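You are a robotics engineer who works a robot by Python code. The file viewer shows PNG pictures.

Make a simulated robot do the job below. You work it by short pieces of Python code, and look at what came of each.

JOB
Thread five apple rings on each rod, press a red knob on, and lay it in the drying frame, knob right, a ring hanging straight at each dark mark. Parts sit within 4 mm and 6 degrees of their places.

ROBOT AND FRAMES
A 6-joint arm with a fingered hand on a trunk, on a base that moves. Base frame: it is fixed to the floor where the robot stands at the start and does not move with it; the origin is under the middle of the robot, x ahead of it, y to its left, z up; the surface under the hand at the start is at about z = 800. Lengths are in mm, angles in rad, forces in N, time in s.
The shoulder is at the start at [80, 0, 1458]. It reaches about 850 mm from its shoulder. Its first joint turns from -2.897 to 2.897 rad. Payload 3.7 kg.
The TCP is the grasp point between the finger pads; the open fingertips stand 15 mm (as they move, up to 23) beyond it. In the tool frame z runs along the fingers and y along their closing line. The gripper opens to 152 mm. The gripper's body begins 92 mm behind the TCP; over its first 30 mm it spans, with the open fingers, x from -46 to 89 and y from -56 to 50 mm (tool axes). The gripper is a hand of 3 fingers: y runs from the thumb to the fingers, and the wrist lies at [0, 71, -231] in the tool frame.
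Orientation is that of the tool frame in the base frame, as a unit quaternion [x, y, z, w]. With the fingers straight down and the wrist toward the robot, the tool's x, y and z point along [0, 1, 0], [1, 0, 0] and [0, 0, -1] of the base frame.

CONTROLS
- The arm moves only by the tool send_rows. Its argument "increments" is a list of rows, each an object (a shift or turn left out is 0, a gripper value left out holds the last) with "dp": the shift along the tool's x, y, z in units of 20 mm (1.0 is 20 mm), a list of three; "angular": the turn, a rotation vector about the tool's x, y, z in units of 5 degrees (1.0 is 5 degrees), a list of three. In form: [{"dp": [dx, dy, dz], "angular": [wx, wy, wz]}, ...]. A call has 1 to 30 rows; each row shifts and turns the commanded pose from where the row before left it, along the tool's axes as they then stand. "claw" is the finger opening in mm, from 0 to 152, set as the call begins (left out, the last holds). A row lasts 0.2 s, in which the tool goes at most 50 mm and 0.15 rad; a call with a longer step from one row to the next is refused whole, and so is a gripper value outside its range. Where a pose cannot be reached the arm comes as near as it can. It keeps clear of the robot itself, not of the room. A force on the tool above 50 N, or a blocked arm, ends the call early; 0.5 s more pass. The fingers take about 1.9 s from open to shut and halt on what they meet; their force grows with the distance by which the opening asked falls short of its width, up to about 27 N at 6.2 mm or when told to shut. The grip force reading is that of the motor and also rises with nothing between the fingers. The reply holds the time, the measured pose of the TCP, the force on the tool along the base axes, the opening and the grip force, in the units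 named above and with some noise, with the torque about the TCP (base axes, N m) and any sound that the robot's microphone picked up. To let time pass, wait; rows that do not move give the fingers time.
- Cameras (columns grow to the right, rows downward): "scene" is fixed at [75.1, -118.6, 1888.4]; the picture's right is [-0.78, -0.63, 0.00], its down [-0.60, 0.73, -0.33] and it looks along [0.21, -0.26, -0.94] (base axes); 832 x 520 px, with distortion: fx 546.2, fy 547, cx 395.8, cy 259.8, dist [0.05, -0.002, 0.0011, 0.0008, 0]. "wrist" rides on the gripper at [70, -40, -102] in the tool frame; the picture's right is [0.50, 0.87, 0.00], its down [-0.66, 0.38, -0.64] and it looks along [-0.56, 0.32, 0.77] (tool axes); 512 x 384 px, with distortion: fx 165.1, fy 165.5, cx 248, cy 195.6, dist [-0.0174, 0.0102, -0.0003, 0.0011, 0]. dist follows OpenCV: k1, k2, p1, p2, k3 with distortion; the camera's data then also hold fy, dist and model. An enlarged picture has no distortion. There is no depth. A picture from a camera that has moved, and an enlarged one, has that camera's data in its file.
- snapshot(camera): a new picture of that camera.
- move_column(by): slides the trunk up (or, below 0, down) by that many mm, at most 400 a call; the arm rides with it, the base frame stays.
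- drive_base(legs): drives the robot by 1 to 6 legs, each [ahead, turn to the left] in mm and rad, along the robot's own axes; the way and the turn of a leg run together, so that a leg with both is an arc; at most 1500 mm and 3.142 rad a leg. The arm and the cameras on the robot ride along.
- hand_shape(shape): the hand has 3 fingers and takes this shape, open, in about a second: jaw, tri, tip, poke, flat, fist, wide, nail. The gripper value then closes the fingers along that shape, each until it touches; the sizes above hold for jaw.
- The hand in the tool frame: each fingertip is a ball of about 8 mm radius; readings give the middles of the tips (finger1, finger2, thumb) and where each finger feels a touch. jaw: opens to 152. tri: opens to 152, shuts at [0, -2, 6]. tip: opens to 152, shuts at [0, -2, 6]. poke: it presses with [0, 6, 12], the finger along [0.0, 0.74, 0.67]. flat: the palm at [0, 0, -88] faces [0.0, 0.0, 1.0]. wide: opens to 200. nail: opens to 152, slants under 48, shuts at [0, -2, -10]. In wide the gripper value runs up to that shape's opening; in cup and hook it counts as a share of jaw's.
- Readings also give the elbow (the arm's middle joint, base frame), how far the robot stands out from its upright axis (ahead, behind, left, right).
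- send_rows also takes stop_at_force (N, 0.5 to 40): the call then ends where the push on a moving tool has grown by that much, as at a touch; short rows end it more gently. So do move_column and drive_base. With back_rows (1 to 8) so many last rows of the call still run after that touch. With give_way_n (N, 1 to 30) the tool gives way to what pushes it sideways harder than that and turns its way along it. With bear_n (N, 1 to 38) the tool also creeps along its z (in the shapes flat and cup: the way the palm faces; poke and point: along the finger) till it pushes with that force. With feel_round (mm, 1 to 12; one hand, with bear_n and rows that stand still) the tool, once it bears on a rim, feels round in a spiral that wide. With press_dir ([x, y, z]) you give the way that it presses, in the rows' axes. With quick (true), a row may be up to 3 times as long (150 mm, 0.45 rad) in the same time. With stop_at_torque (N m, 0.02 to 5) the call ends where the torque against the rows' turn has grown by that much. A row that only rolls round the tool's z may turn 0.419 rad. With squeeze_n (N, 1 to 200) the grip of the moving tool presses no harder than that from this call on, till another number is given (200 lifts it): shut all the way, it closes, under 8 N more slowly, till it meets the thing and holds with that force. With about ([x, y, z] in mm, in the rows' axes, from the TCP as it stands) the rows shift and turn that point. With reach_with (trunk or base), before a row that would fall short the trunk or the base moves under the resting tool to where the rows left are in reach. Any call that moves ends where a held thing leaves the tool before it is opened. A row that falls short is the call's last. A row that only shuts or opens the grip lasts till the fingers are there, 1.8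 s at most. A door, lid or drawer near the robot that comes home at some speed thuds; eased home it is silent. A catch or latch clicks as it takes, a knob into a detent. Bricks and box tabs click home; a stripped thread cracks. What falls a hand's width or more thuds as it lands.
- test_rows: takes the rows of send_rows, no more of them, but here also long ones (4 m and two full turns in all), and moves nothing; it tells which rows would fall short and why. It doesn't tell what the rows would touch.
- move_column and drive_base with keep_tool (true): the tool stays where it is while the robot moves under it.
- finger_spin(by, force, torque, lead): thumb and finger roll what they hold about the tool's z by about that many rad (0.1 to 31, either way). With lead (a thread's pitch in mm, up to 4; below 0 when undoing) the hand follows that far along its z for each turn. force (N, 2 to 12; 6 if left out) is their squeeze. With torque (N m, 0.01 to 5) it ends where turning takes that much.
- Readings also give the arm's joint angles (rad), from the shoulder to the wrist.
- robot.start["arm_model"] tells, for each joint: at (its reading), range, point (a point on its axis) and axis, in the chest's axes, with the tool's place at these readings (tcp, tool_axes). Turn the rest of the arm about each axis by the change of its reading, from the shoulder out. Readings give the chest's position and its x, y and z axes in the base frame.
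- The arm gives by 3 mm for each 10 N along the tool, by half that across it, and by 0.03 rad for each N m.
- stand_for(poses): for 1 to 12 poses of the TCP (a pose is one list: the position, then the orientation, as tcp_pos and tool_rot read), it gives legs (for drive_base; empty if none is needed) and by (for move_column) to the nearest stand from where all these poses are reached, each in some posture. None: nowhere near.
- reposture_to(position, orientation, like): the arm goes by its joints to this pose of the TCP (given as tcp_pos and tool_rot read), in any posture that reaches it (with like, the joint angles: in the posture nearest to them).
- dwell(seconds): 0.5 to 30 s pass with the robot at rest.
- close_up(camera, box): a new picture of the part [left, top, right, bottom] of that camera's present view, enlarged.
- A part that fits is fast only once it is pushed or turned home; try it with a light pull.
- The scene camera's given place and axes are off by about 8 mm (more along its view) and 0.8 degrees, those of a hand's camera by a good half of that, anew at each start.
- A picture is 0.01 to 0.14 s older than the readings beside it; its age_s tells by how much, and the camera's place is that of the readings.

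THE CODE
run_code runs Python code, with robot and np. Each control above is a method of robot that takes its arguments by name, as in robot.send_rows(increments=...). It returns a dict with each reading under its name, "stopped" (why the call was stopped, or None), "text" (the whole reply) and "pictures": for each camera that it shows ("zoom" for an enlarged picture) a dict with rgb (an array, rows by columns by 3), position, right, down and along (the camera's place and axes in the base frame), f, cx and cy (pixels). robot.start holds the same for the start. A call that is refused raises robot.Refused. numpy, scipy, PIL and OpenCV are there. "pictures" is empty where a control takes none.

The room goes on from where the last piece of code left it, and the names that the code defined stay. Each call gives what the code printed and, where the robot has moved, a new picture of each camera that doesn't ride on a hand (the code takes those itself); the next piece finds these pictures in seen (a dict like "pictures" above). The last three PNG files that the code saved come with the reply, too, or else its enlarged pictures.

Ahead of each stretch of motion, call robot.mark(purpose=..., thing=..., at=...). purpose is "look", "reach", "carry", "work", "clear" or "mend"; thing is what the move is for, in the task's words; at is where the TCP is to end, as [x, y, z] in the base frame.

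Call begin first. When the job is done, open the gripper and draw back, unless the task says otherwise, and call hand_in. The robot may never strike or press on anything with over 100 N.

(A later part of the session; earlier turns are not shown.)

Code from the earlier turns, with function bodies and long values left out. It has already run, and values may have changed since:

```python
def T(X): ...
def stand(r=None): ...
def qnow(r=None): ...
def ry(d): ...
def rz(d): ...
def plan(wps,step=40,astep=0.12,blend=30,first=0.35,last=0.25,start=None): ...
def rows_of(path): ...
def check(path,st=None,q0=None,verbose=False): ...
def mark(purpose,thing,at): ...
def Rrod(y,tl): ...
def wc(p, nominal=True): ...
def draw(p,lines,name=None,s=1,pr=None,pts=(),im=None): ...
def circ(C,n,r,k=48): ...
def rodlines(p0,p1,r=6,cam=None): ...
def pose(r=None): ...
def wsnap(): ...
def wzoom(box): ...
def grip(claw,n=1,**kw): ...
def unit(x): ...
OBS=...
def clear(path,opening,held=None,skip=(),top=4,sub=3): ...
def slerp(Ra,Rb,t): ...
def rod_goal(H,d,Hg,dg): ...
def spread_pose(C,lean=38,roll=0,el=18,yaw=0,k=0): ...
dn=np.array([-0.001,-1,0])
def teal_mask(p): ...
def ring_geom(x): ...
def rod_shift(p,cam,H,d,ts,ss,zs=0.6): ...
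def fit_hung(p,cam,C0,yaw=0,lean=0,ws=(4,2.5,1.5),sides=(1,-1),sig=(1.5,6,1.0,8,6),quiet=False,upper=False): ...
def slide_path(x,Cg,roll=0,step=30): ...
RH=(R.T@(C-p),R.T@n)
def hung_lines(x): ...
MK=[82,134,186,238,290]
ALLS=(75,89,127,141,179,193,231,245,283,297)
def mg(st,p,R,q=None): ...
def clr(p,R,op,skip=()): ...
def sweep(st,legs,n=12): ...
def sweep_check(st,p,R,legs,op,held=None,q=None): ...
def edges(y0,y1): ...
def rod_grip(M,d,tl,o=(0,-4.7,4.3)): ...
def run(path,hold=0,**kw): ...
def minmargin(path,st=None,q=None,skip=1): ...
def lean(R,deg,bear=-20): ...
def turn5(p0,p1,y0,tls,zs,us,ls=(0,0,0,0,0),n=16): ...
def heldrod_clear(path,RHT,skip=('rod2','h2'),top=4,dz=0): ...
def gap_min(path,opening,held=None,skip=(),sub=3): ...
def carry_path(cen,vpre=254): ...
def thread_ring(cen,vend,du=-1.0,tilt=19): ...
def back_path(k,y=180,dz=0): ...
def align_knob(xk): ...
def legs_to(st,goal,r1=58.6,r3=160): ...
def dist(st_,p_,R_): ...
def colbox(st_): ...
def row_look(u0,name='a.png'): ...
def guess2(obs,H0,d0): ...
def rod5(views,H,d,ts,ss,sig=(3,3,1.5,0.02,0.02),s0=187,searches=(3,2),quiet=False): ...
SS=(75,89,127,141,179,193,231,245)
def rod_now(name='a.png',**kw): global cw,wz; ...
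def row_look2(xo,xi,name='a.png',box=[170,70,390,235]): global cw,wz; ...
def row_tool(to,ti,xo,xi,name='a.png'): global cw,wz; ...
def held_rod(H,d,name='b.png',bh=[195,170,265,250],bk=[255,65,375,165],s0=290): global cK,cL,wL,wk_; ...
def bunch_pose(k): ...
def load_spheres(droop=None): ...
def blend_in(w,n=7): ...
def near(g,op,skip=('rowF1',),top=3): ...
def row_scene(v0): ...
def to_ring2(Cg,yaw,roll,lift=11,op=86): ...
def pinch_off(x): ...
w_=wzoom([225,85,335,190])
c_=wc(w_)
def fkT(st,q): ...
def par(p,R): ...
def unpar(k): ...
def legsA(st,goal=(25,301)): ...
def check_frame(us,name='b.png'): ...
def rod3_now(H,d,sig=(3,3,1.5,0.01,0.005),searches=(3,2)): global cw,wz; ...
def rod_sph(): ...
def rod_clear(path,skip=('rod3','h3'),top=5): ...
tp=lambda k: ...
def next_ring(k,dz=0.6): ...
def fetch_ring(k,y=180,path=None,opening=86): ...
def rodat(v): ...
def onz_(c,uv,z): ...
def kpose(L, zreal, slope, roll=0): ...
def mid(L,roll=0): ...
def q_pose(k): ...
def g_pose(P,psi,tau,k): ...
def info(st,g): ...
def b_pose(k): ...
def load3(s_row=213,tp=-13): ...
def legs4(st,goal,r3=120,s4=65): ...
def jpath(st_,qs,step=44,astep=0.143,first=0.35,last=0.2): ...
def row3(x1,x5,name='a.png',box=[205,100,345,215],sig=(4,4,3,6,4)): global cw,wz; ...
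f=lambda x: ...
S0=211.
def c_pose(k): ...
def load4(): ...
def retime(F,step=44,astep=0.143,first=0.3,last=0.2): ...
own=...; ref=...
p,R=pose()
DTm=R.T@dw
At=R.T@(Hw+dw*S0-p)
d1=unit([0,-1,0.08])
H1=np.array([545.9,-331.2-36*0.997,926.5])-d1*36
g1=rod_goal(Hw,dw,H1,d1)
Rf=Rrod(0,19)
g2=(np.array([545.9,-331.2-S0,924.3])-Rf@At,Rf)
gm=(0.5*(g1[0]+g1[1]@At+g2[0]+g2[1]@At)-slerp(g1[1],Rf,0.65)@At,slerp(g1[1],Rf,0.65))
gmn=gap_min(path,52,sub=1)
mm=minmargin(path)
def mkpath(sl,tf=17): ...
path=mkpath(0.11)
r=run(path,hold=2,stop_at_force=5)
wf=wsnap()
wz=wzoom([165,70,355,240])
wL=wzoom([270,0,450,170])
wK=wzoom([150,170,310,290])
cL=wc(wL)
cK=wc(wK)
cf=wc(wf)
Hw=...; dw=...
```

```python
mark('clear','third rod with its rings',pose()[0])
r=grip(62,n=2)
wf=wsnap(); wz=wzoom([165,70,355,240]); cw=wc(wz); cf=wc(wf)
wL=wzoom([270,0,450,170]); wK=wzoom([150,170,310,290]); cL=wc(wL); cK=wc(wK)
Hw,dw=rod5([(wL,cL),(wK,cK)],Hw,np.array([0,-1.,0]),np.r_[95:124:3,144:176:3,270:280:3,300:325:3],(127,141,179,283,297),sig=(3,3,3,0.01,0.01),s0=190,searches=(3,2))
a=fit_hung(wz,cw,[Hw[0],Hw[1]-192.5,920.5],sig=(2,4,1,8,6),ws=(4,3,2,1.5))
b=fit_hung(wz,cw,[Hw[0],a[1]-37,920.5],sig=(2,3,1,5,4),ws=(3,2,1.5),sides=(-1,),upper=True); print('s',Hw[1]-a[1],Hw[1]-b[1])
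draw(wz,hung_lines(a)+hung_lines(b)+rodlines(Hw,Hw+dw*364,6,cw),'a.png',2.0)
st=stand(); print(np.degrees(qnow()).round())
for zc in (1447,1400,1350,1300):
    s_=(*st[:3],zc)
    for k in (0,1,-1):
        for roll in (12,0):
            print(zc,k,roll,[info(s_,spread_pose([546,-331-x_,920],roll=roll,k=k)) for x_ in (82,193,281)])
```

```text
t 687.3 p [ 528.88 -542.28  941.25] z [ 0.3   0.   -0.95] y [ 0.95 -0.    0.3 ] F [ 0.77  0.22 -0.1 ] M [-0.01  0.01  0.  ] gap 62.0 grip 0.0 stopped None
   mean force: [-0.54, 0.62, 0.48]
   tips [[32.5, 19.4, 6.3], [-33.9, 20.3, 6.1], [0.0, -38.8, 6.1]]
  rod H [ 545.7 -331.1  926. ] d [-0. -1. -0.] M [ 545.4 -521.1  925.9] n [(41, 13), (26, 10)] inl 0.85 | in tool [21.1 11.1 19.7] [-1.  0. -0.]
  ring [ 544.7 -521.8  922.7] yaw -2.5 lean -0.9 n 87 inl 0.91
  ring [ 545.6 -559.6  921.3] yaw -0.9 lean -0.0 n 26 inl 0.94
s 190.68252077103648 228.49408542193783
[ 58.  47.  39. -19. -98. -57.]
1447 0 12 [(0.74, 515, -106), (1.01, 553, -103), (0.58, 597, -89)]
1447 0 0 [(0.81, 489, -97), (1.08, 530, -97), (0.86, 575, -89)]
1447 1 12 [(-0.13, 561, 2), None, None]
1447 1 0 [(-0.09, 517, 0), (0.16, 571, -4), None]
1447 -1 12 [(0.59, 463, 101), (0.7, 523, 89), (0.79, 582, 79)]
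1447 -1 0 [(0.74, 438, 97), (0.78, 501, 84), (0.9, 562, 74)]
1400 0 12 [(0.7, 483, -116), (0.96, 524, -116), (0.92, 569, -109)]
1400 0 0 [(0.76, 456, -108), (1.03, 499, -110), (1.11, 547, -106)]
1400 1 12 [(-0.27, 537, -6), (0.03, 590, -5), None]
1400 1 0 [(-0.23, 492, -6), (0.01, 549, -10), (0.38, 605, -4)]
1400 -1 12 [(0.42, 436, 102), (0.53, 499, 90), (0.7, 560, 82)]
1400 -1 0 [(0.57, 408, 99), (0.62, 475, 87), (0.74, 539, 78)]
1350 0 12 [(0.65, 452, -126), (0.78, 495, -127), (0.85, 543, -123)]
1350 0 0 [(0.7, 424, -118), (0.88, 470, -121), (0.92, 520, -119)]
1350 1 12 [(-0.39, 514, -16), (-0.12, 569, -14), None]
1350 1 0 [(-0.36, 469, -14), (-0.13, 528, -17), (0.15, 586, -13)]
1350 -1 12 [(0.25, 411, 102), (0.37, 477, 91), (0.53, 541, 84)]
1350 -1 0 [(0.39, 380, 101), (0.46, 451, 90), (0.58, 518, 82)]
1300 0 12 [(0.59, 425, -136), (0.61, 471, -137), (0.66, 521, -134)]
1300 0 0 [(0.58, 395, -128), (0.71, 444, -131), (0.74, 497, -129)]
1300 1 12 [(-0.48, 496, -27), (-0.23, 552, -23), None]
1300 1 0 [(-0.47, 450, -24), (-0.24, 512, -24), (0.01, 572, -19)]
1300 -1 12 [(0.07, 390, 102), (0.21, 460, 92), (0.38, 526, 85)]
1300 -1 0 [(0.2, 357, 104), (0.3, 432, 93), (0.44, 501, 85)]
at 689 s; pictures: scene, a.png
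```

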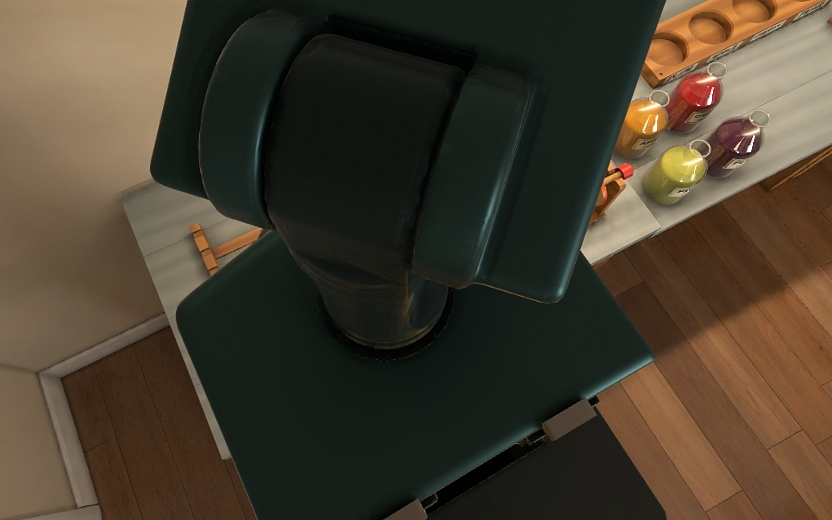

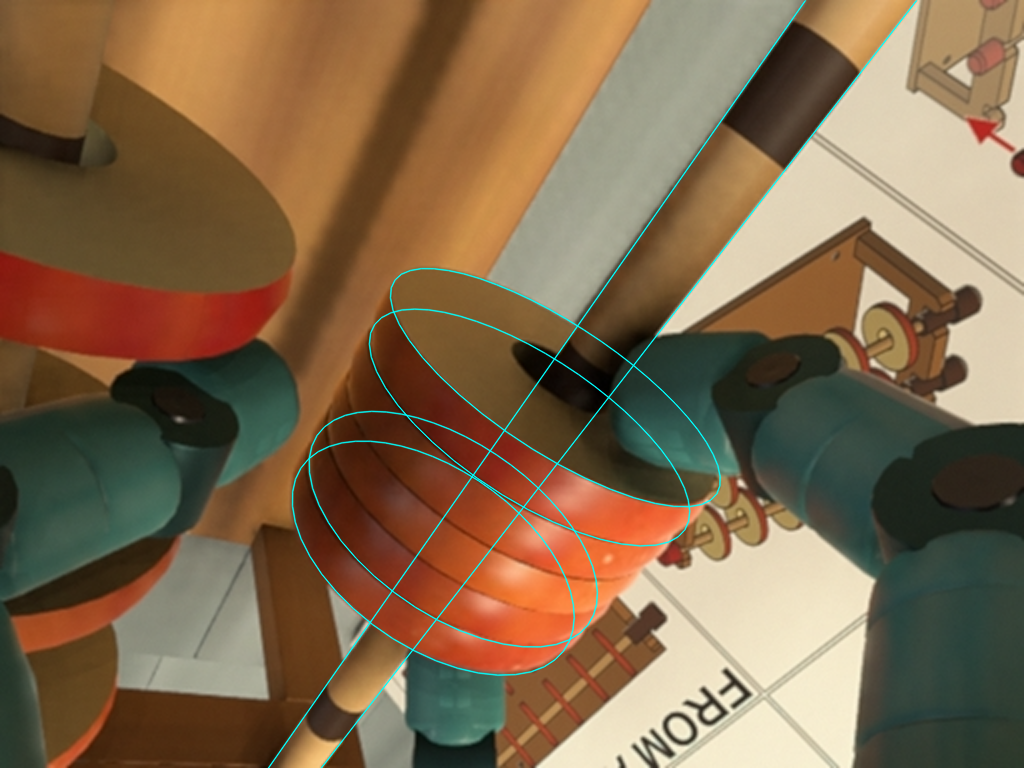

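```python
print(ALLS,SS)
U,HV,AX=545.5,-331.1,925.6
OBS['rodF2']=('c',np.array([U,HV,925.]),np.array([U,HV-373,925.]),6); OBS['hF2']=('c',np.array([U,HV,925.]),np.array([U,HV-54,925.]),14); OBS['knobF2']=('c',np.array([U,HV-349,925.]),np.array([U,HV-373,925.]),14)
st=stand()
for lean in (38,32):
  for roll in (6,12,18):
    print('lean',lean,'roll',roll)
    for s_,op in ((191,86),(82,86),(200,86),(134,86),(210,86),(186,86),(219,86),(238,86)):
        g=spread_pose([U,HV-s_,920.6],lean=lean,roll=roll); print('  ',s_,near(g,op,top=2),end='')
    print('\n   slide',min(near(spread_pose([U,HV-s_,924.4],lean=lean,roll=roll),70,top=1)[0] for s_ in range(82,282,4)),[info(st,spread_pose([U,HV-s_,924.4],lean=lean,roll=roll)) for s_ in (82,238,281)])
```

```text
(75, 89, 127, 141, 179, 193, 231, 245, 283, 297) (75, 89, 127, 141, 179, 193, 231, 245)
lean 38 roll 6
   191 [(2, 'r2_2', 1), (15, 'r2_1', 3)]   82 [(3, 'r2_0', 0), (12, 'railL', 1)]   200 [(-1, 'r2_2', 1), (21, 'r2_1', 3)]   134 [(3, 'r2_1', 0), (13, 'r2_0', 3)]   210 [(-1, 'r2_2', 1), (21, 'r2_3', 0)]   186 [(3, 'r2_2', 0), (13, 'r2_1', 3)]   219 [(4, 'r2_2', 1), (13, 'r2_3', 0)]   238 [(3, 'r2_3', 0), (13, 'r2_2', 3)]
   slide (7, 'r2_0', 1) [(0.77, 498, -103), (1.01, 559, -99), (0.79, 582, -92)]
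lean 38 roll 12
   191 [(6, 'r2_2', 0), (22, 'r2_1', 3)]   82 [(6, 'r2_0', 0), (15, 'railL', 1)]   200 [(4, 'r2_2', 1), (26, 'r2_1', 3)]   134 [(6, 'r2_1', 0), (19, 'r2_0', 2)]   210 [(4, 'r2_2', 1), (22, 'r2_3', 0)]   186 [(6, 'r2_2', 0), (19, 'r2_1', 2)]   219 [(8, 'r2_2', 1), (15, 'r2_3', 0)]   238 [(6, 'r2_3', 0), (19, 'r2_2', 2)]
   slide (12, 'r2_0', 1) [(0.74, 511, -107), (0.9, 571, -100), (0.63, 593, -92)]
lean 38 roll 18
   191 [(10, 'r2_2', 0), (26, 'card3', 20)]   82 [(10, 'r2_0', 0), (18, 'railL', 1)]   200 [(10, 'r2_2', 1), (26, 'card3', 20)]   134 [(10, 'r2_1', 0), (24, 'r2_0', 2)]   210 [(10, 'r2_2', 1), (24, 'r2_3', 0)]   186 [(10, 'r2_2', 0), (24, 'r2_1', 2)]   219 [(13, 'r2_2', 1), (18, 'r2_3', 0)]   238 [(10, 'r2_3', 0), (24, 'r2_2', 2)]
   slide (17, 'r2_0', 1) [(0.71, 526, -110), (0.76, 584, -101), (0.31, 606, -84)]
lean 32 roll 6
   191 [(2, 'r2_2', 1), (20, 'r2_1', 3)]   82 [(3, 'r2_0', 0), (14, 'railL', 1)]   200 [(0, 'r2_2', 1), (25, 'r2_1', 3)]   134 [(3, 'r2_1', 0), (17, 'r2_0', 2)]   210 [(0, 'r2_2', 1), (21, 'r2_3', 0)]   186 [(3, 'r2_2', 0), (17, 'r2_1', 2)]   219 [(5, 'r2_2', 1), (13, 'r2_3', 0)]   238 [(3, 'r2_3', 0), (17, 'r2_2', 2)]
   slide (8, 'r2_0', 1) [(0.76, 491, -109), (1.02, 558, -107), (0.78, 582, -101)]
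lean 32 roll 12
   191 [(6, 'r2_2', 0), (25, 'r2_1', 2)]   82 [(6, 'r2_0', 0), (16, 'railL', 1)]   200 [(5, 'r2_2', 1), (28, 'rodF2', 0)]   134 [(6, 'r2_1', 0), (22, 'r2_0', 2)]   210 [(6, 'r2_2', 1), (23, 'r2_3', 0)]   186 [(6, 'r2_2', 0), (22, 'r2_1', 2)]   219 [(9, 'r2_2', 1), (15, 'r2_3', 0)]   238 [(6, 'r2_3', 0), (22, 'r2_2', 2)]
   slide (13, 'r2_0', 1) [(0.73, 506, -112), (0.9, 571, -108), (0.61, 595, -99)]
lean 32 roll 18
   191 [(10, 'r2_2', 0), (20, 'card3', 20)]   82 [(10, 'r2_0', 0), (20, 'railL', 1)]   200 [(11, 'r2_2', 0), (20, 'card3', 20)]   134 [(10, 'r2_1', 0), (23, 'card3', 20)]   210 [(12, 'r2_2', 1), (20, 'card3', 20)]   186 [(10, 'r2_2', 0), (20, 'card3', 20)]   219 [(14, 'r2_2', 1), (18, 'r2_3', 0)]   238 [(10, 'r2_3', 0), (20, 'card3', 20)]
   slide (18, 'r2_0', 0) [(0.69, 523, -115), (0.74, 586, -107), None]
at 689 s; pictures: none, as the robot has not moved
```

```python
ROLL=14; KS_=0
RS=[190.7,200.15,209.6,219.05,228.5]
def setrow(ss):
    for i,s_ in enumerate(ss): OBS['r3_%d'%i]=('c',np.array([U,HV-s_+4.5,920.6]),np.array([U,HV-s_-4.5,920.6]),35)
setrow(RS)
p,R=pose(); C1=np.array([545.2,HV-RS[0],920.6]); g=spread_pose(C1,roll=ROLL,yaw=1.5); up=ry(ROLL)@[0,0,1.]
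pre=(g[0]+up*12,g[1]); print(g[0],pre[0])
for h,f in ((46,0.1),(46,0.2),(52,0.25)):
    w1=(p+[2,0,h],slerp(R,g[1],f))
    pa=plan([(p+[0,0,h*0.55],R),w1],step=26,blend=10,first=0.4,last=0.5); clear(pa,62,top=4)
    pb=plan([(0.5*(w1[0]+pre[0])+[0,0,14],slerp(R,g[1],0.65)),(pre[0]+up*10,g[1]),pre],step=26,blend=8,first=0.5,last=0.3,start=pa[-1]); clear(pb,86,top=4); print(len(pa),len(pb),minmargin(pa+pb),max(dist(st,*w_) for w_ in pa+pb))
```

```text
[ 553.13 -535.64  950.93] [ 556.03 -535.64  962.57]
  clear [('r3_0', (-0.7, 1, 0)), ('rodF2', (1.1, 0, 6)), ('r3_4', (2.5, 1, 6)), ('rodF1', (5.1, 0, 13))]
  clear [('r3_0', (4.9, 16, 6)), ('r3_1', (6.7, 16, 0)), ('r3_2', (12.2, 16, 0)), ('r2_2', (15.3, 16, 0))]
6 18 0.1434822371290252 591
  clear [('r3_0', (-0.7, 1, 0)), ('rodF2', (1.1, 0, 6)), ('r3_4', (2.4, 1, 6)), ('rodF1', (5.1, 0, 13))]
  clear [('r3_0', (4.9, 14, 6)), ('r3_1', (6.7, 14, 0)), ('r3_2', (12.2, 14, 0)), ('r2_2', (15.3, 14, 0))]
7 16 0.17277386009062212 591
  clear [('r3_0', (-0.7, 1, 0)), ('rodF2', (1.1, 0, 6)), ('r3_4', (2.5, 1, 6)), ('rodF1', (5.1, 0, 13))]
  clear [('r3_0', (4.9, 14, 6)), ('r3_1', (6.7, 14, 0)), ('r3_2', (12.2, 14, 0)), ('r2_2', (15.3, 14, 0))]
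8 16 0.16384356797149668 591
at 689 s; pictures: none, as the robot has not moved
```

```python
w1=(p+[2,1.5,46],slerp(R,g[1],0.2))
pa=plan([(p+[0,1.5,6],R),(p+[0,1.5,26],R),w1],step=26,blend=4,first=0.3,last=0.5); clear(pa,62,top=3)
pb=plan([(0.5*(w1[0]+pre[0])+[0,0,14],slerp(R,g[1],0.65)),(pre[0]+up*10,g[1]),pre],step=26,astep=0.14,blend=8,first=0.5,last=0.3,start=pa[-1])
mark('clear','third rod with its rings',w1[0]); r=run(pa)
mark('reach','first apple ring in the row',g[0]); r=run(pb,hold=1,claw=86.)
wf=wsnap(); cf=wc(wf)
L=rodlines([U,HV-54,AX],[U,HV-349,AX],6,cf)+[circ(np.array([U,HV-s_,AX]),dn,6) for s_ in ALLS]+hung_lines(np.r_[C1,0,0])
draw(wf,L,'a.png',2.2)
```

```text
clear [('r3_0', (-0.7, 0, 0)), ('r3_4', (1.0, 1, 6)), ('rodF2', (1.1, 0, 6))]
t 691.6 p [ 530.93 -540.47  987.11] z [ 0.12 -0.05 -0.99] y [0.94 0.32 0.1 ] F [ 0.04 -0.09 -0.4 ] M [-0.03 -0.    0.01] gap 61.6 grip 0.0 stopped None
   err [ 0.14  0.89 -0.41] [-0.21  0.23  0.04]
t 695.3 p [ 555.82 -535.14  962.7 ] z [-0.18 -0.62 -0.76] y [-0.17  0.78 -0.6 ] F [ 0.3 -0.2 -0.3] M [ 0.03 -0.04 -0.04] gap 85.7 grip 0.0 stopped None
   err [-0.6   1.44  0.36] [-0.06  0.14  0.03]
at 695 s; pictures: scene, a.png
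```

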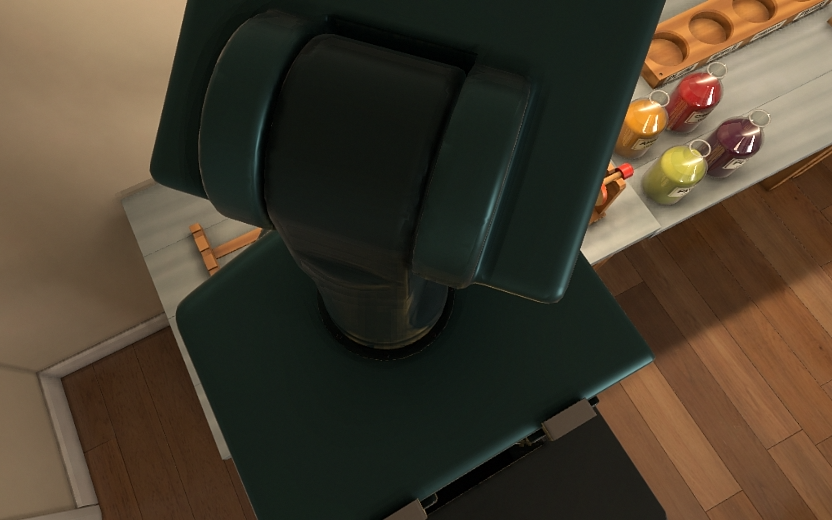

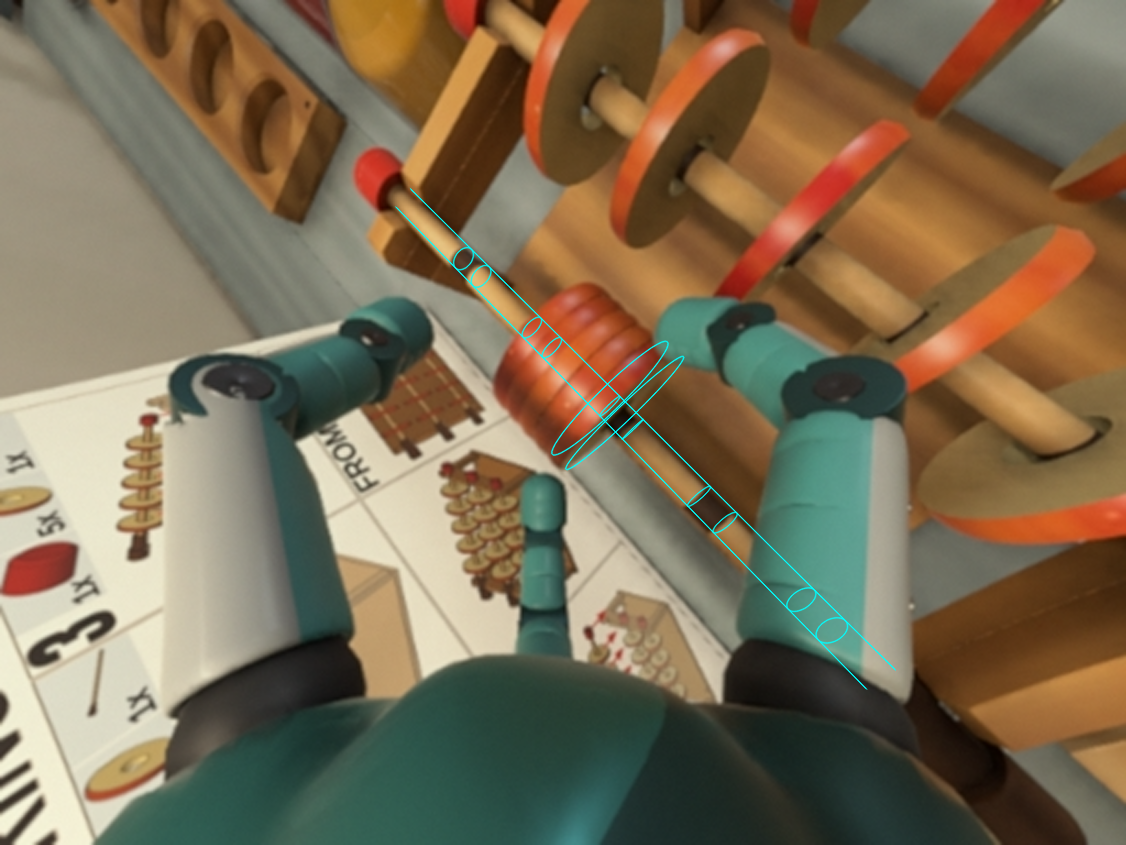

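```python
RS3=list(RS)
def look3(C,yaw,name='a.png',sides=(1,),others=(),lean=0,box=[200,105,360,250]):
    global w_,c_
    w_=wzoom(box); c_=wc(w_); s0=HV-C[1]; o=T(c_['position']); sc0=HV-o[1]
    occ=[s0]+list(others)
    def free(t,m=1.5):
        for s_ in occ:
            a,b=s_-4.5,s_+4.5
            # rim 30 mm over the rod hides the rod beyond it, seen from the camera
            k=0.33; a2=a+(a-sc0)*k; b2=b+(b-sc0)*k
            if min(a,a2)-m<t<max(b,b2)+m: return False
        return True
    ts=np.array([t for t in np.arange(max(58,s0-62),min(325,s0+100),2.5) if free(t) and min(abs(t-e) for e in ALLS)>2])
    ss=[e for e in ALLS if s0-68<e<s0+105 and free(e,1.0)]
    Hc=rod_shift(w_,c_,np.array([U,HV,AX]),dn,ts,ss,zs=0.15)
    x=fit_hung(w_,c_,C,yaw=yaw,lean=lean,sides=sides,ws=(3,2,1.5),sig=(1.5,4,1.0,6,5))
    draw(w_,hung_lines(x)+rodlines(Hc+dn*54,Hc+dn*349,6,c_)+[circ(Hc+dn*s_,dn,6) for s_ in ss],name,2.2)
    print('  -> s',round(Hc[1]-x[1],1),'marks used',ss); return Hc,x
Hc,x=look3(C1,-1.5,others=RS3[1:])
p,R=pose(); g=spread_pose(x[:3],roll=ROLL,yaw=-x[3]); print(g[0]-p)
```

```text
rod end [ 547.5 -332.2  925.7] n 64 20 inl 0.68
  ring [ 547.1 -523.7  920.7] yaw -1.6 lean -0.5 n 71 inl 0.93
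  -> s 191.5 marks used [127, 141, 179, 283]
[ -0.73  -2.39 -11.69]
at 695 s; pictures: a.png
```

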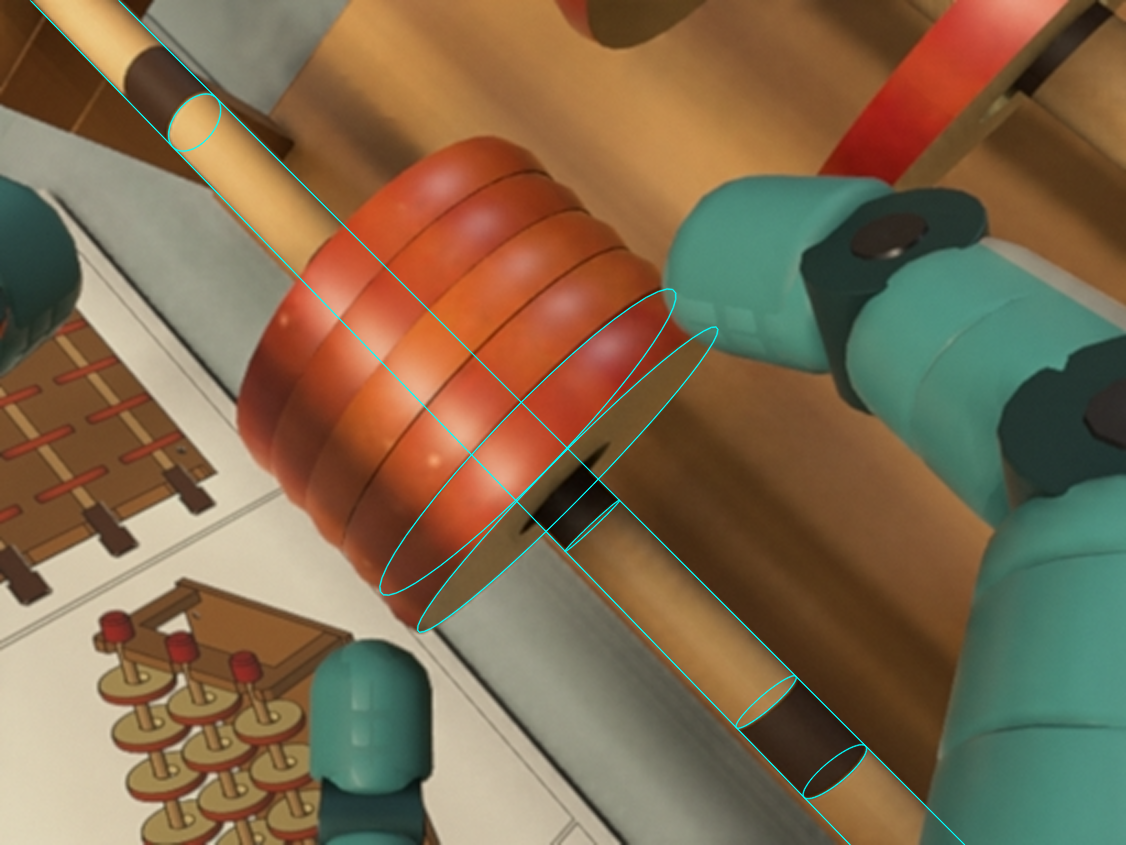

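```python
U,HV=547.3,-332.2
g=(g[0]+[0,0.5,0],g[1])
r=run(plan([g],step=9,first=0.7,last=0.4),hold=1)
Hc,x=look3(x[:3],x[3],others=RS3[1:]); pinch_off(x)
```

```text
t 696.2 p [ 555.22 -536.66  950.82] z [-0.18 -0.62 -0.76] y [-0.17  0.78 -0.6 ] F [ 0.13 -0.05  0.6 ] M [ 0.02 -0.01  0.02] gap 85.7 grip 0.0 stopped None
   err [ 0.37  1.08 -0.53] [-0.05  0.08 -0.12]
  rod end [ 546.7 -331.8  925.9] n 62 18 inl 0.76
  ring [ 546.8 -523.3  920.7] yaw -1.6 lean -0.4 n 64 inl 0.94
  -> s 191.5 marks used [127, 141, 179, 283]
  off [-0.4 -0.4  0.2]
at 696 s; pictures: scene, a.png
```

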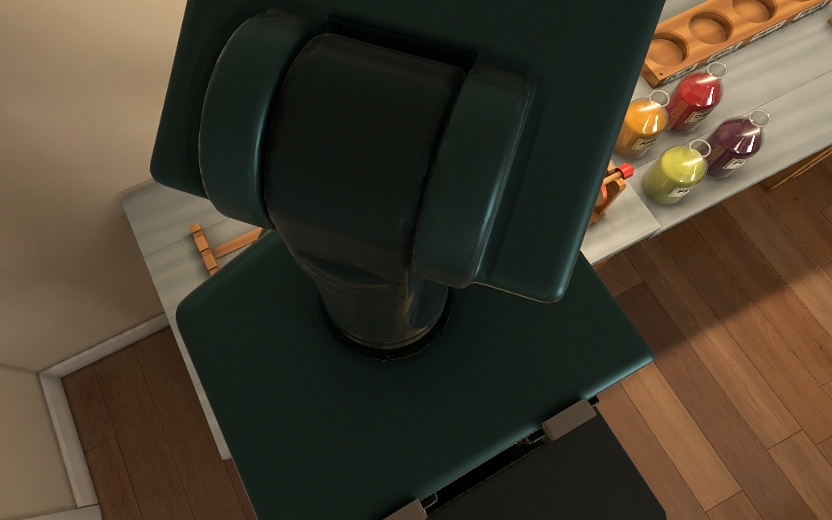

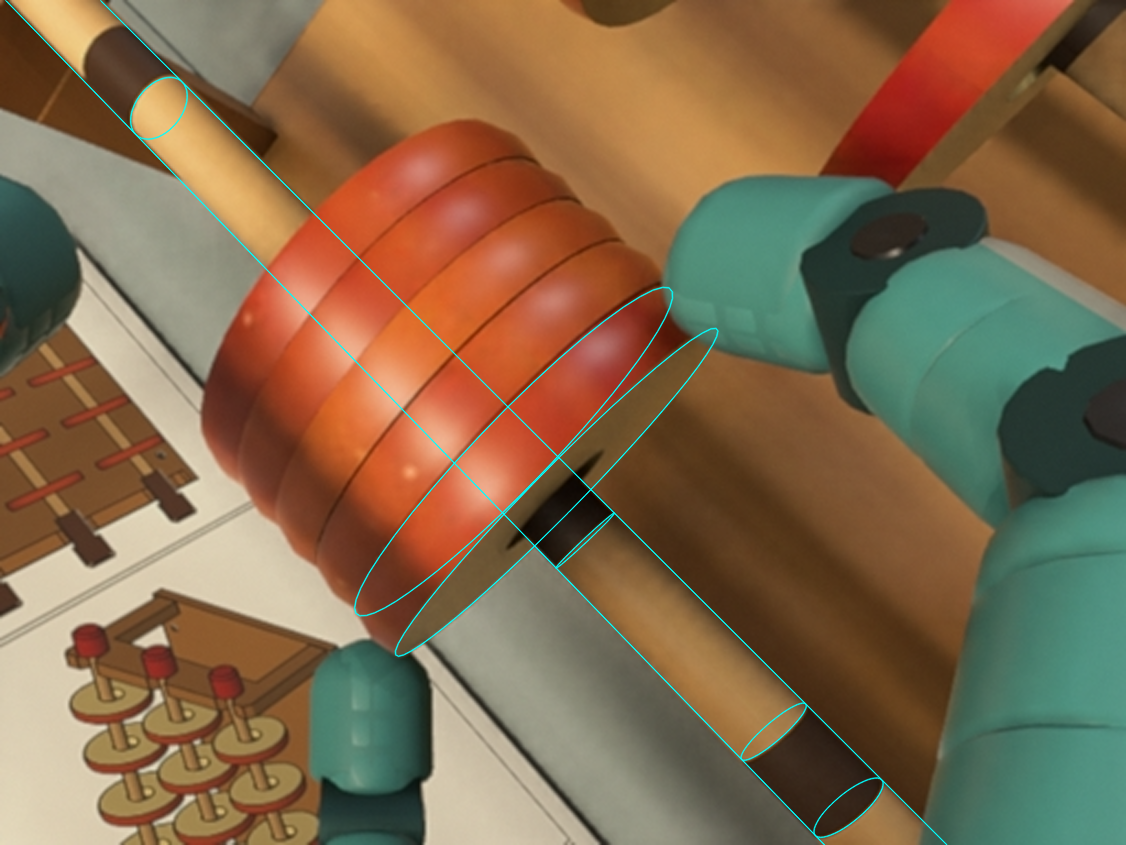

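```python
U,HV=547.0,-332.0
def take(x,others):
    mark('reach','apple ring by its rim',pose()[0])
    r=grip(70,squeeze_n=4); assert r['touch'][0] is not None and r['touch'][1] is not None and r['touch'][2] is None,r['touch']
    return look3(x[:3],x[3],'a.png',others=others)
def slide_to(x,Hc,s_goal,others,droll=0):
    global RH
    p,R=pose(); x=x.copy(); x[0]=U+(x[0]-Hc[0])*0.5; x[2]=AX-5; C,n,_,_=ring_geom(x); RH=R.T@(C-p)
    Cg=[U,Hc[1]-s_goal,AX-1.2]
    if Cg[1]-C[1]>12: path=slide_path(x,Cg,roll=droll)
    else:
        Q=rz(x[3]); path=plan([(C+[0,1.5,3]+(p-C),R),(np.array(Cg)+Q@(p-C),Q@R)],step=10,blend=2,first=0.4,last=0.3)
    assert check(path) is not None
    t=robot.test_rows(increments=rows_of(path))['text']; assert t.startswith('every'),t
    mark('carry','apple ring to its dark mark',path[-1][0]); r=run(path,hold=2); assert not r['stopped']
    p,R=pose(); return look3(p+R@RH,0,'b.png',others=others)
Hc,x=take(x,RS3[1:])
Hc,x=slide_to(x,Hc,MK[0],RS3[1:])
```

```text
t 697.5 p [ 555.24 -536.52  951.08] z [-0.18 -0.62 -0.76] y [-0.17  0.78 -0.6 ] F [0.6  0.37 1.5 ] M [0.07 0.05 0.  ] gap 70.7 grip 0.0 stopped None
   mean force: [0.01, -0.07, 0.26] | touch: [[33.1, 23.4, 6.8], [-33.0, 23.5, 7.8], -]
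   tips [[39.6, 22.8, 7.2], [-38.3, 22.5, 6.7], [-0.2, -41.6, 5.7]]
  rod end [ 546.6 -331.7  925.2] n 64 19 inl 0.78
  ring [ 546.7 -523.7  920.7] yaw -2.0 lean -0.4 n 54 inl 0.93
  -> s 191.9 marks used [127, 141, 179, 283]
rows 7 margin 0.72 at (7, [21, 13, 77, -78, -74, -108]) elbow z 1123 min elbow bend 1.09 max dq 0.07 end q [  21.   13.   77.  -78.  -74. -108.]
t 699.8 p [ 554.07 -426.86  954.66] z [-0.19 -0.61 -0.77] y [-0.15  0.79 -0.6 ] F [ 1.47 -0.13  0.8 ] M [0.04 0.03 0.  ] gap 69.4 grip 0.0 stopped None
   mean force: [-0.15, -0.08, 0.34] | touch: [[32.6, 23.4, 8.3], [-31.8, 22.6, 7.0], -]
   err [-1.9  -0.03 -0.64] [ 0.13 -0.1   0.27]
  rod end [ 547.4 -331.4  925.6] n 68 20 inl 0.7
  ring [ 544.4 -414.2  924.1] yaw 0.5 lean -0.4 n 51 inl 0.98
  -> s 82.9 marks used [75, 127, 141, 179]
at 701 s; pictures: scene, a.png, b.png
```

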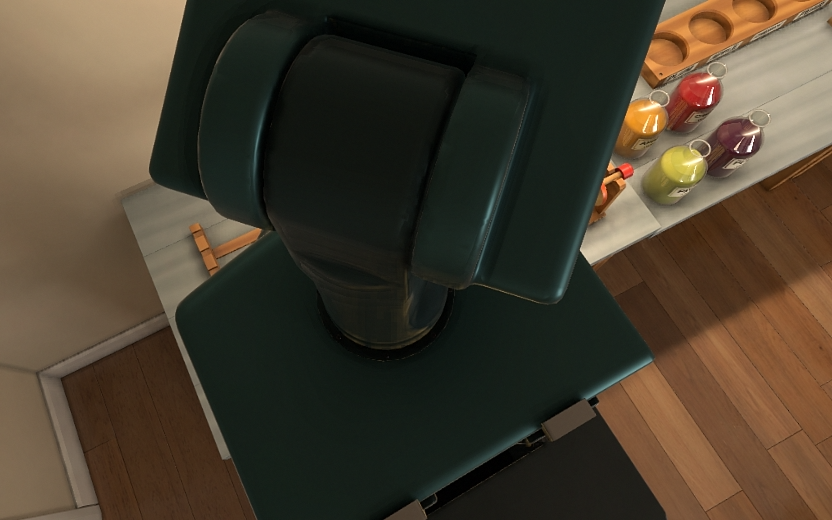

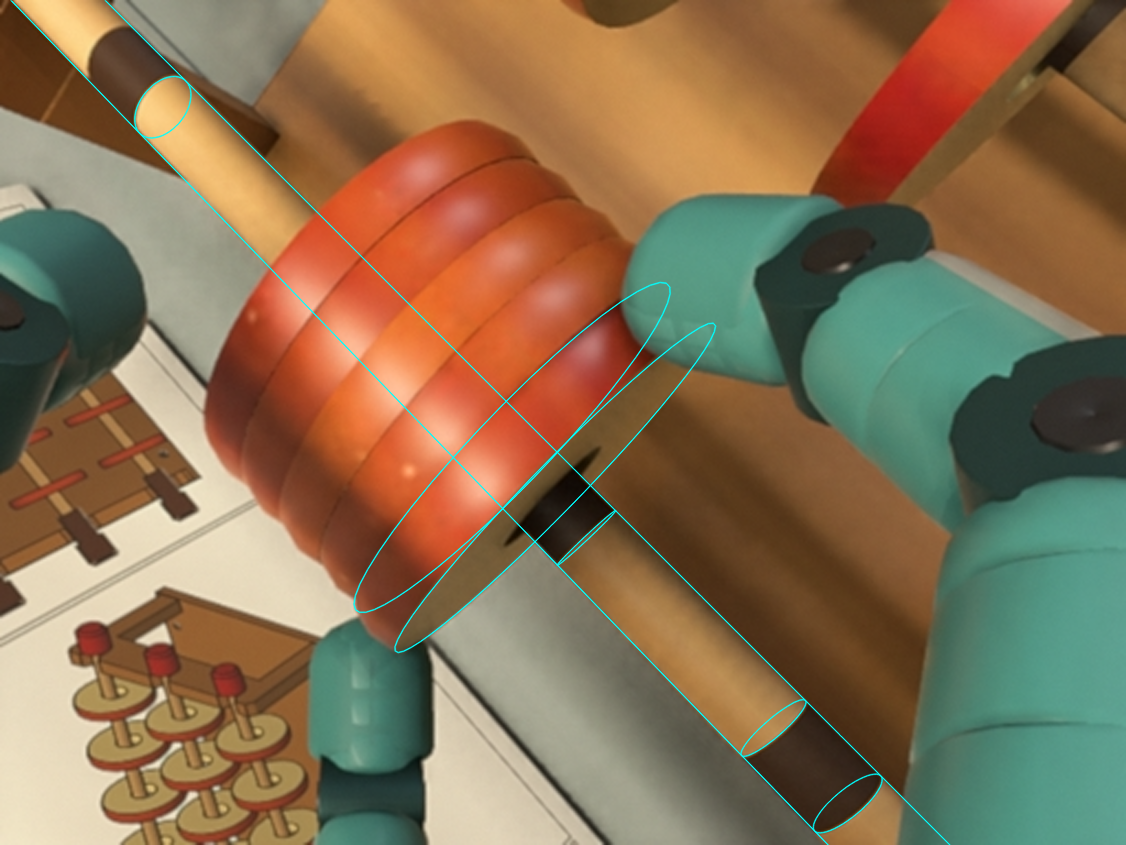

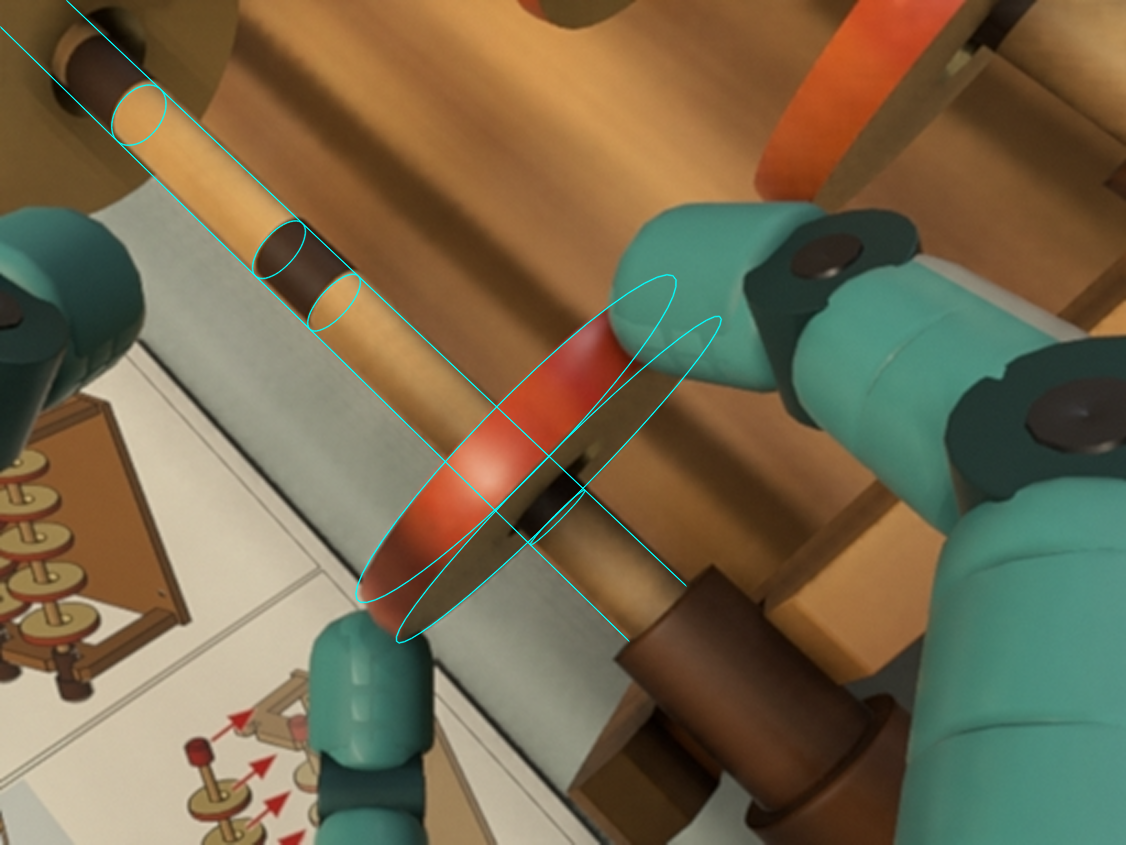

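```python
def set_down(x,Hc,s_goal,others):
    p,R=pose(); e=Hc[1]-x[1]-s_goal; assert abs(e)<4.5 and abs(x[3])<5
    C=x[:3]; Q=rz(x[3] if abs(x[3])>1.5 else 0)
    g=(C+Q@(p-C)+[0.8*(Hc[0]-C[0]),0.7*e,Hc[2]-5-C[2]],Q@R); run([(p,R),g],hold=1)
    p,R=pose(); Hc,x=look3(np.array([U,x[1]+0.7*e,AX-5]),0,'b.png',others=others); e=Hc[1]-x[1]-s_goal
    if abs(e)>2.0: run([(p,R),(p+[0,0.65*e,0],R)])
    mark('clear','apple ring at its mark',g[0]); grip(86)
    return look3(np.array([U,x[1],AX-5]),0,'c.png',others=others)
Hc,x=set_down(x,Hc,MK[0],RS3[1:])
RS3[0]=Hc[1]-x[1]; RS3[1:]=[201.2,210.6,220.0,229.4]
for k_ in list(OBS):
    if k_.startswith('r3_'): OBS.pop(k_)
setrow(RS3)
def to_ring3(Cg,yaw,roll,lift=11,op=86,go=True):
    p,R=pose(); g=spread_pose(Cg,yaw=-yaw,roll=roll); g=(g[0]+[0,0.4,0],g[1]); dv=g[0][1]-p[1]; up=ry(roll)@[0,0,1.]
    wp=[(p+up*lift+[0,dv*0.10,0],slerp(R,g[1],0.5)),(g[0]+up*lift*0.8+[0,-dv*0.12,0],g[1]),g]
    path=plan(wp,step=36,blend=8,first=0.25,last=0.2); check(path); clear(path,op,top=5)
    if go:
        mark('reach','next apple ring in the row',g[0]); return run(path,hold=1)
to_ring3(np.array([U,HV-RS3[1],920.7]),-1.5,ROLL,go=False)
```

```text
t 704.6 p [ 556.37 -426.36  951.74] z [-0.19 -0.61 -0.76] y [-0.15  0.79 -0.6 ] F [-0.54 -0.78  4.1 ] M [0.05 0.06 0.04] gap 69.4 grip 0.1 stopped None
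   touch: [[32.6, 23.0, 7.6], [-31.5, 21.2, 7.5], -]
   err [-0.24 -0.35  1.72] [-0.02  0.12 -0.03]
  rod end [ 548.  -330.9  924.6] n 68 20 inl 0.69
  ring [ 546.8 -414.1  920.6] yaw 0.6 lean -0.5 n 50 inl 1.0
  -> s 83.2 marks used [75, 127, 141, 179]
t 707.2 p [ 556.34 -426.43  952.32] z [-0.19 -0.61 -0.77] y [-0.15  0.79 -0.6 ] F [0.38 0.38 0.4 ] M [ 0.03 -0.05  0.01] gap 85.0 grip 0.0 stopped None
   mean force: [-0.33, 0.06, 0.87]
   tips [[44.4, 24.5, 6.1], [-43.9, 25.7, 5.0], [-0.1, -50.9, 6.5]]
  rod end [ 547.7 -330.6  925.6] n 68 20 inl 0.67
  ring [ 547.4 -414.1  920.6] yaw 0.9 lean -0.4 n 64 inl 0.99
  -> s 83.5 marks used [75, 127, 141, 179]
rows 7 margin 0.74 at (1, [22, 14, 77, -78, -72, -109]) elbow z 1124 min elbow bend 1.05 max dq 0.07 end q [  37.   24.   60.  -80.  -55. -105.]
  clear [('r3_0', (0.1, 0, 0)), ('r3_1', (0.9, 6, 6)), ('r3_2', (3.0, 6, 0)), ('r2_2', (7.0, 6, 1)), ('r3_3', (9.7, 6, 0))]
at 708 s; pictures: scene, b.png, c.png
```

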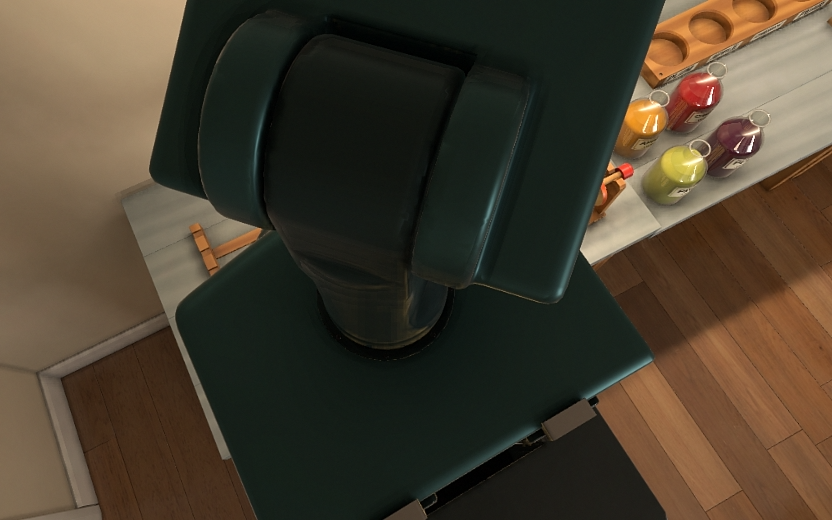

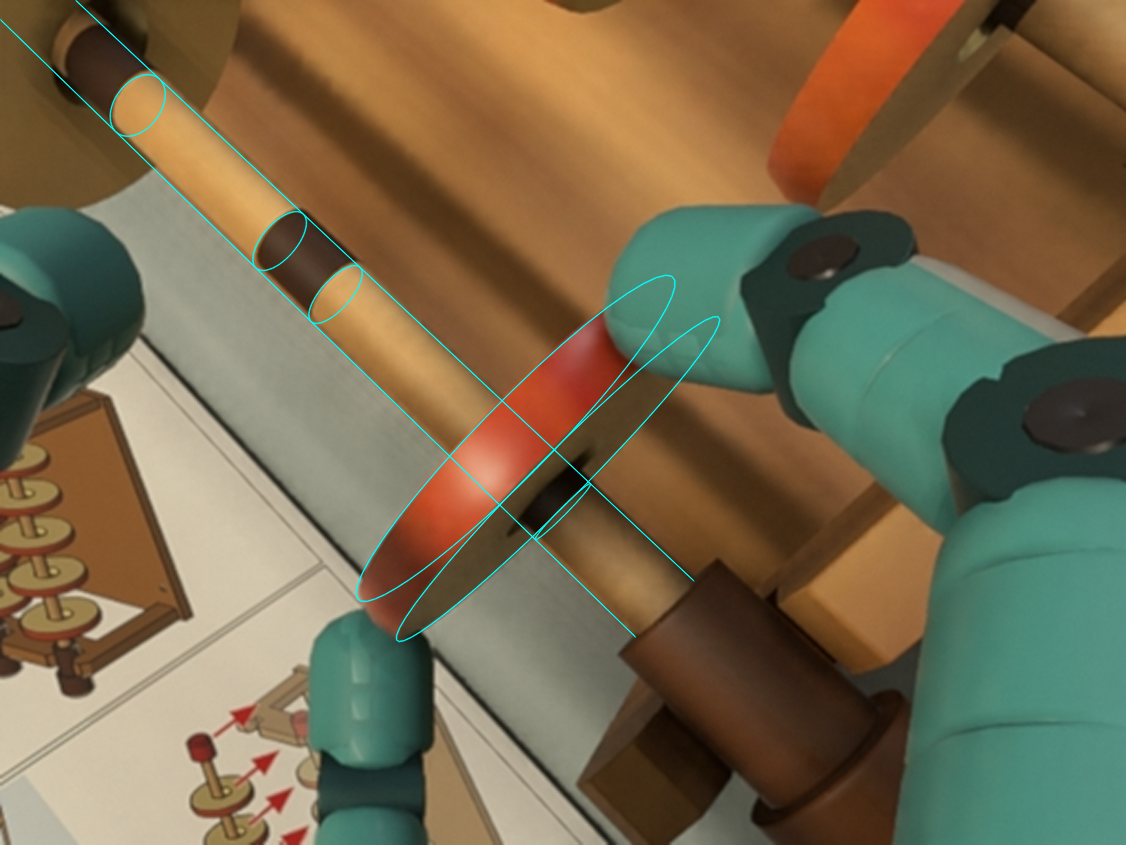

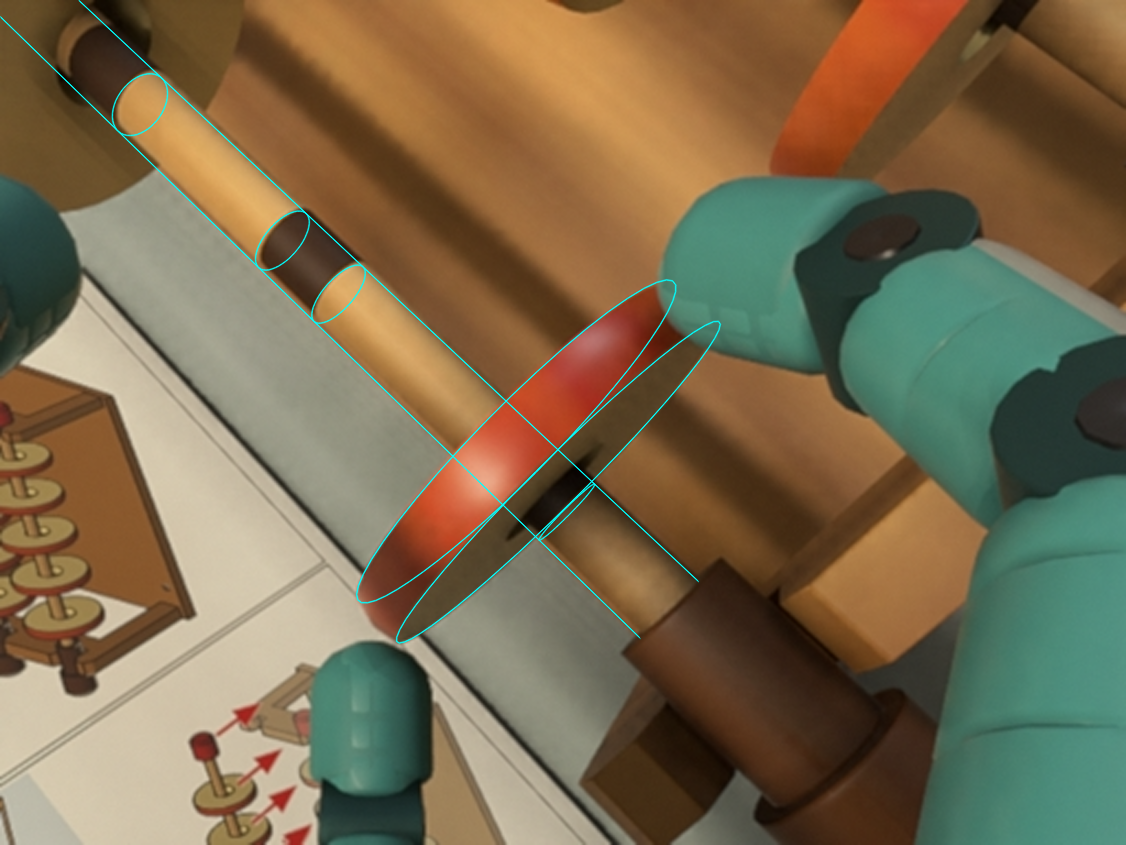

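```python
def set_down(x,Hc,s_goal,others):
    p,R=pose(); e=Hc[1]-x[1]-s_goal; assert abs(e)<4.5 and abs(x[3])<5
    C=x[:3]; Q=rz(x[3] if abs(x[3])>1.5 else 0)
    g=(C+Q@(p-C)+[0.8*(Hc[0]-C[0]),0.8*e,Hc[2]-4.0-C[2]],Q@R); run([(p,R),g],hold=1)
    p,R=pose(); Hc,x=look3(np.array([U,x[1]+0.8*e,AX-4.5]),0,'b.png',others=others); e=Hc[1]-x[1]-s_goal
    if abs(e)>2.0: run([(p,R),(p+[0,0.65*e,0],R)])
    mark('clear','apple ring at its mark',g[0]); grip(86)
    return look3(np.array([U,x[1],AX-5]),0,'c.png',others=others)
HV=-331.6
Cg=np.array([U,HV-RS3[1],920.7])
r=to_ring3(Cg,-1.5,ROLL)
Hc,x=look3(Cg,-1.5,others=[RS3[0]]+RS3[2:]); off=pinch_off(x)
```

```text
rows 7 margin 0.74 at (1, [22, 14, 77, -78, -72, -109]) elbow z 1124 min elbow bend 1.05 max dq 0.07 end q [  37.   23.   60.  -80.  -55. -105.]
  clear [('r3_0', (0.1, 0, 0)), ('r3_1', (0.9, 6, 6)), ('r3_2', (3.2, 6, 0)), ('r2_2', (7.0, 6, 1)), ('r3_3', (10.0, 6, 0))]
t 710.2 p [ 555.25 -546.62  951.15] z [-0.18 -0.62 -0.76] y [-0.17  0.78 -0.6 ] F [0.09 0.04 0.8 ] M [-0.01 -0.   -0.01] gap 85.2 grip 0.0 stopped None
   err [ 0.91 -1.07  0.35] [-0.39  0.07 -0.29]
  rod end [ 545.7 -330.1  925.6] n 68 23 inl 0.89
  ring [ 545.3 -530.8  920.6] yaw -1.5 lean -0.4 n 62 inl 0.96
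  -> s 200.8 marks used [141, 179, 193, 283, 297]
  off [-2.   1.9 -0.2]
at 711 s; pictures: scene, a.png
```

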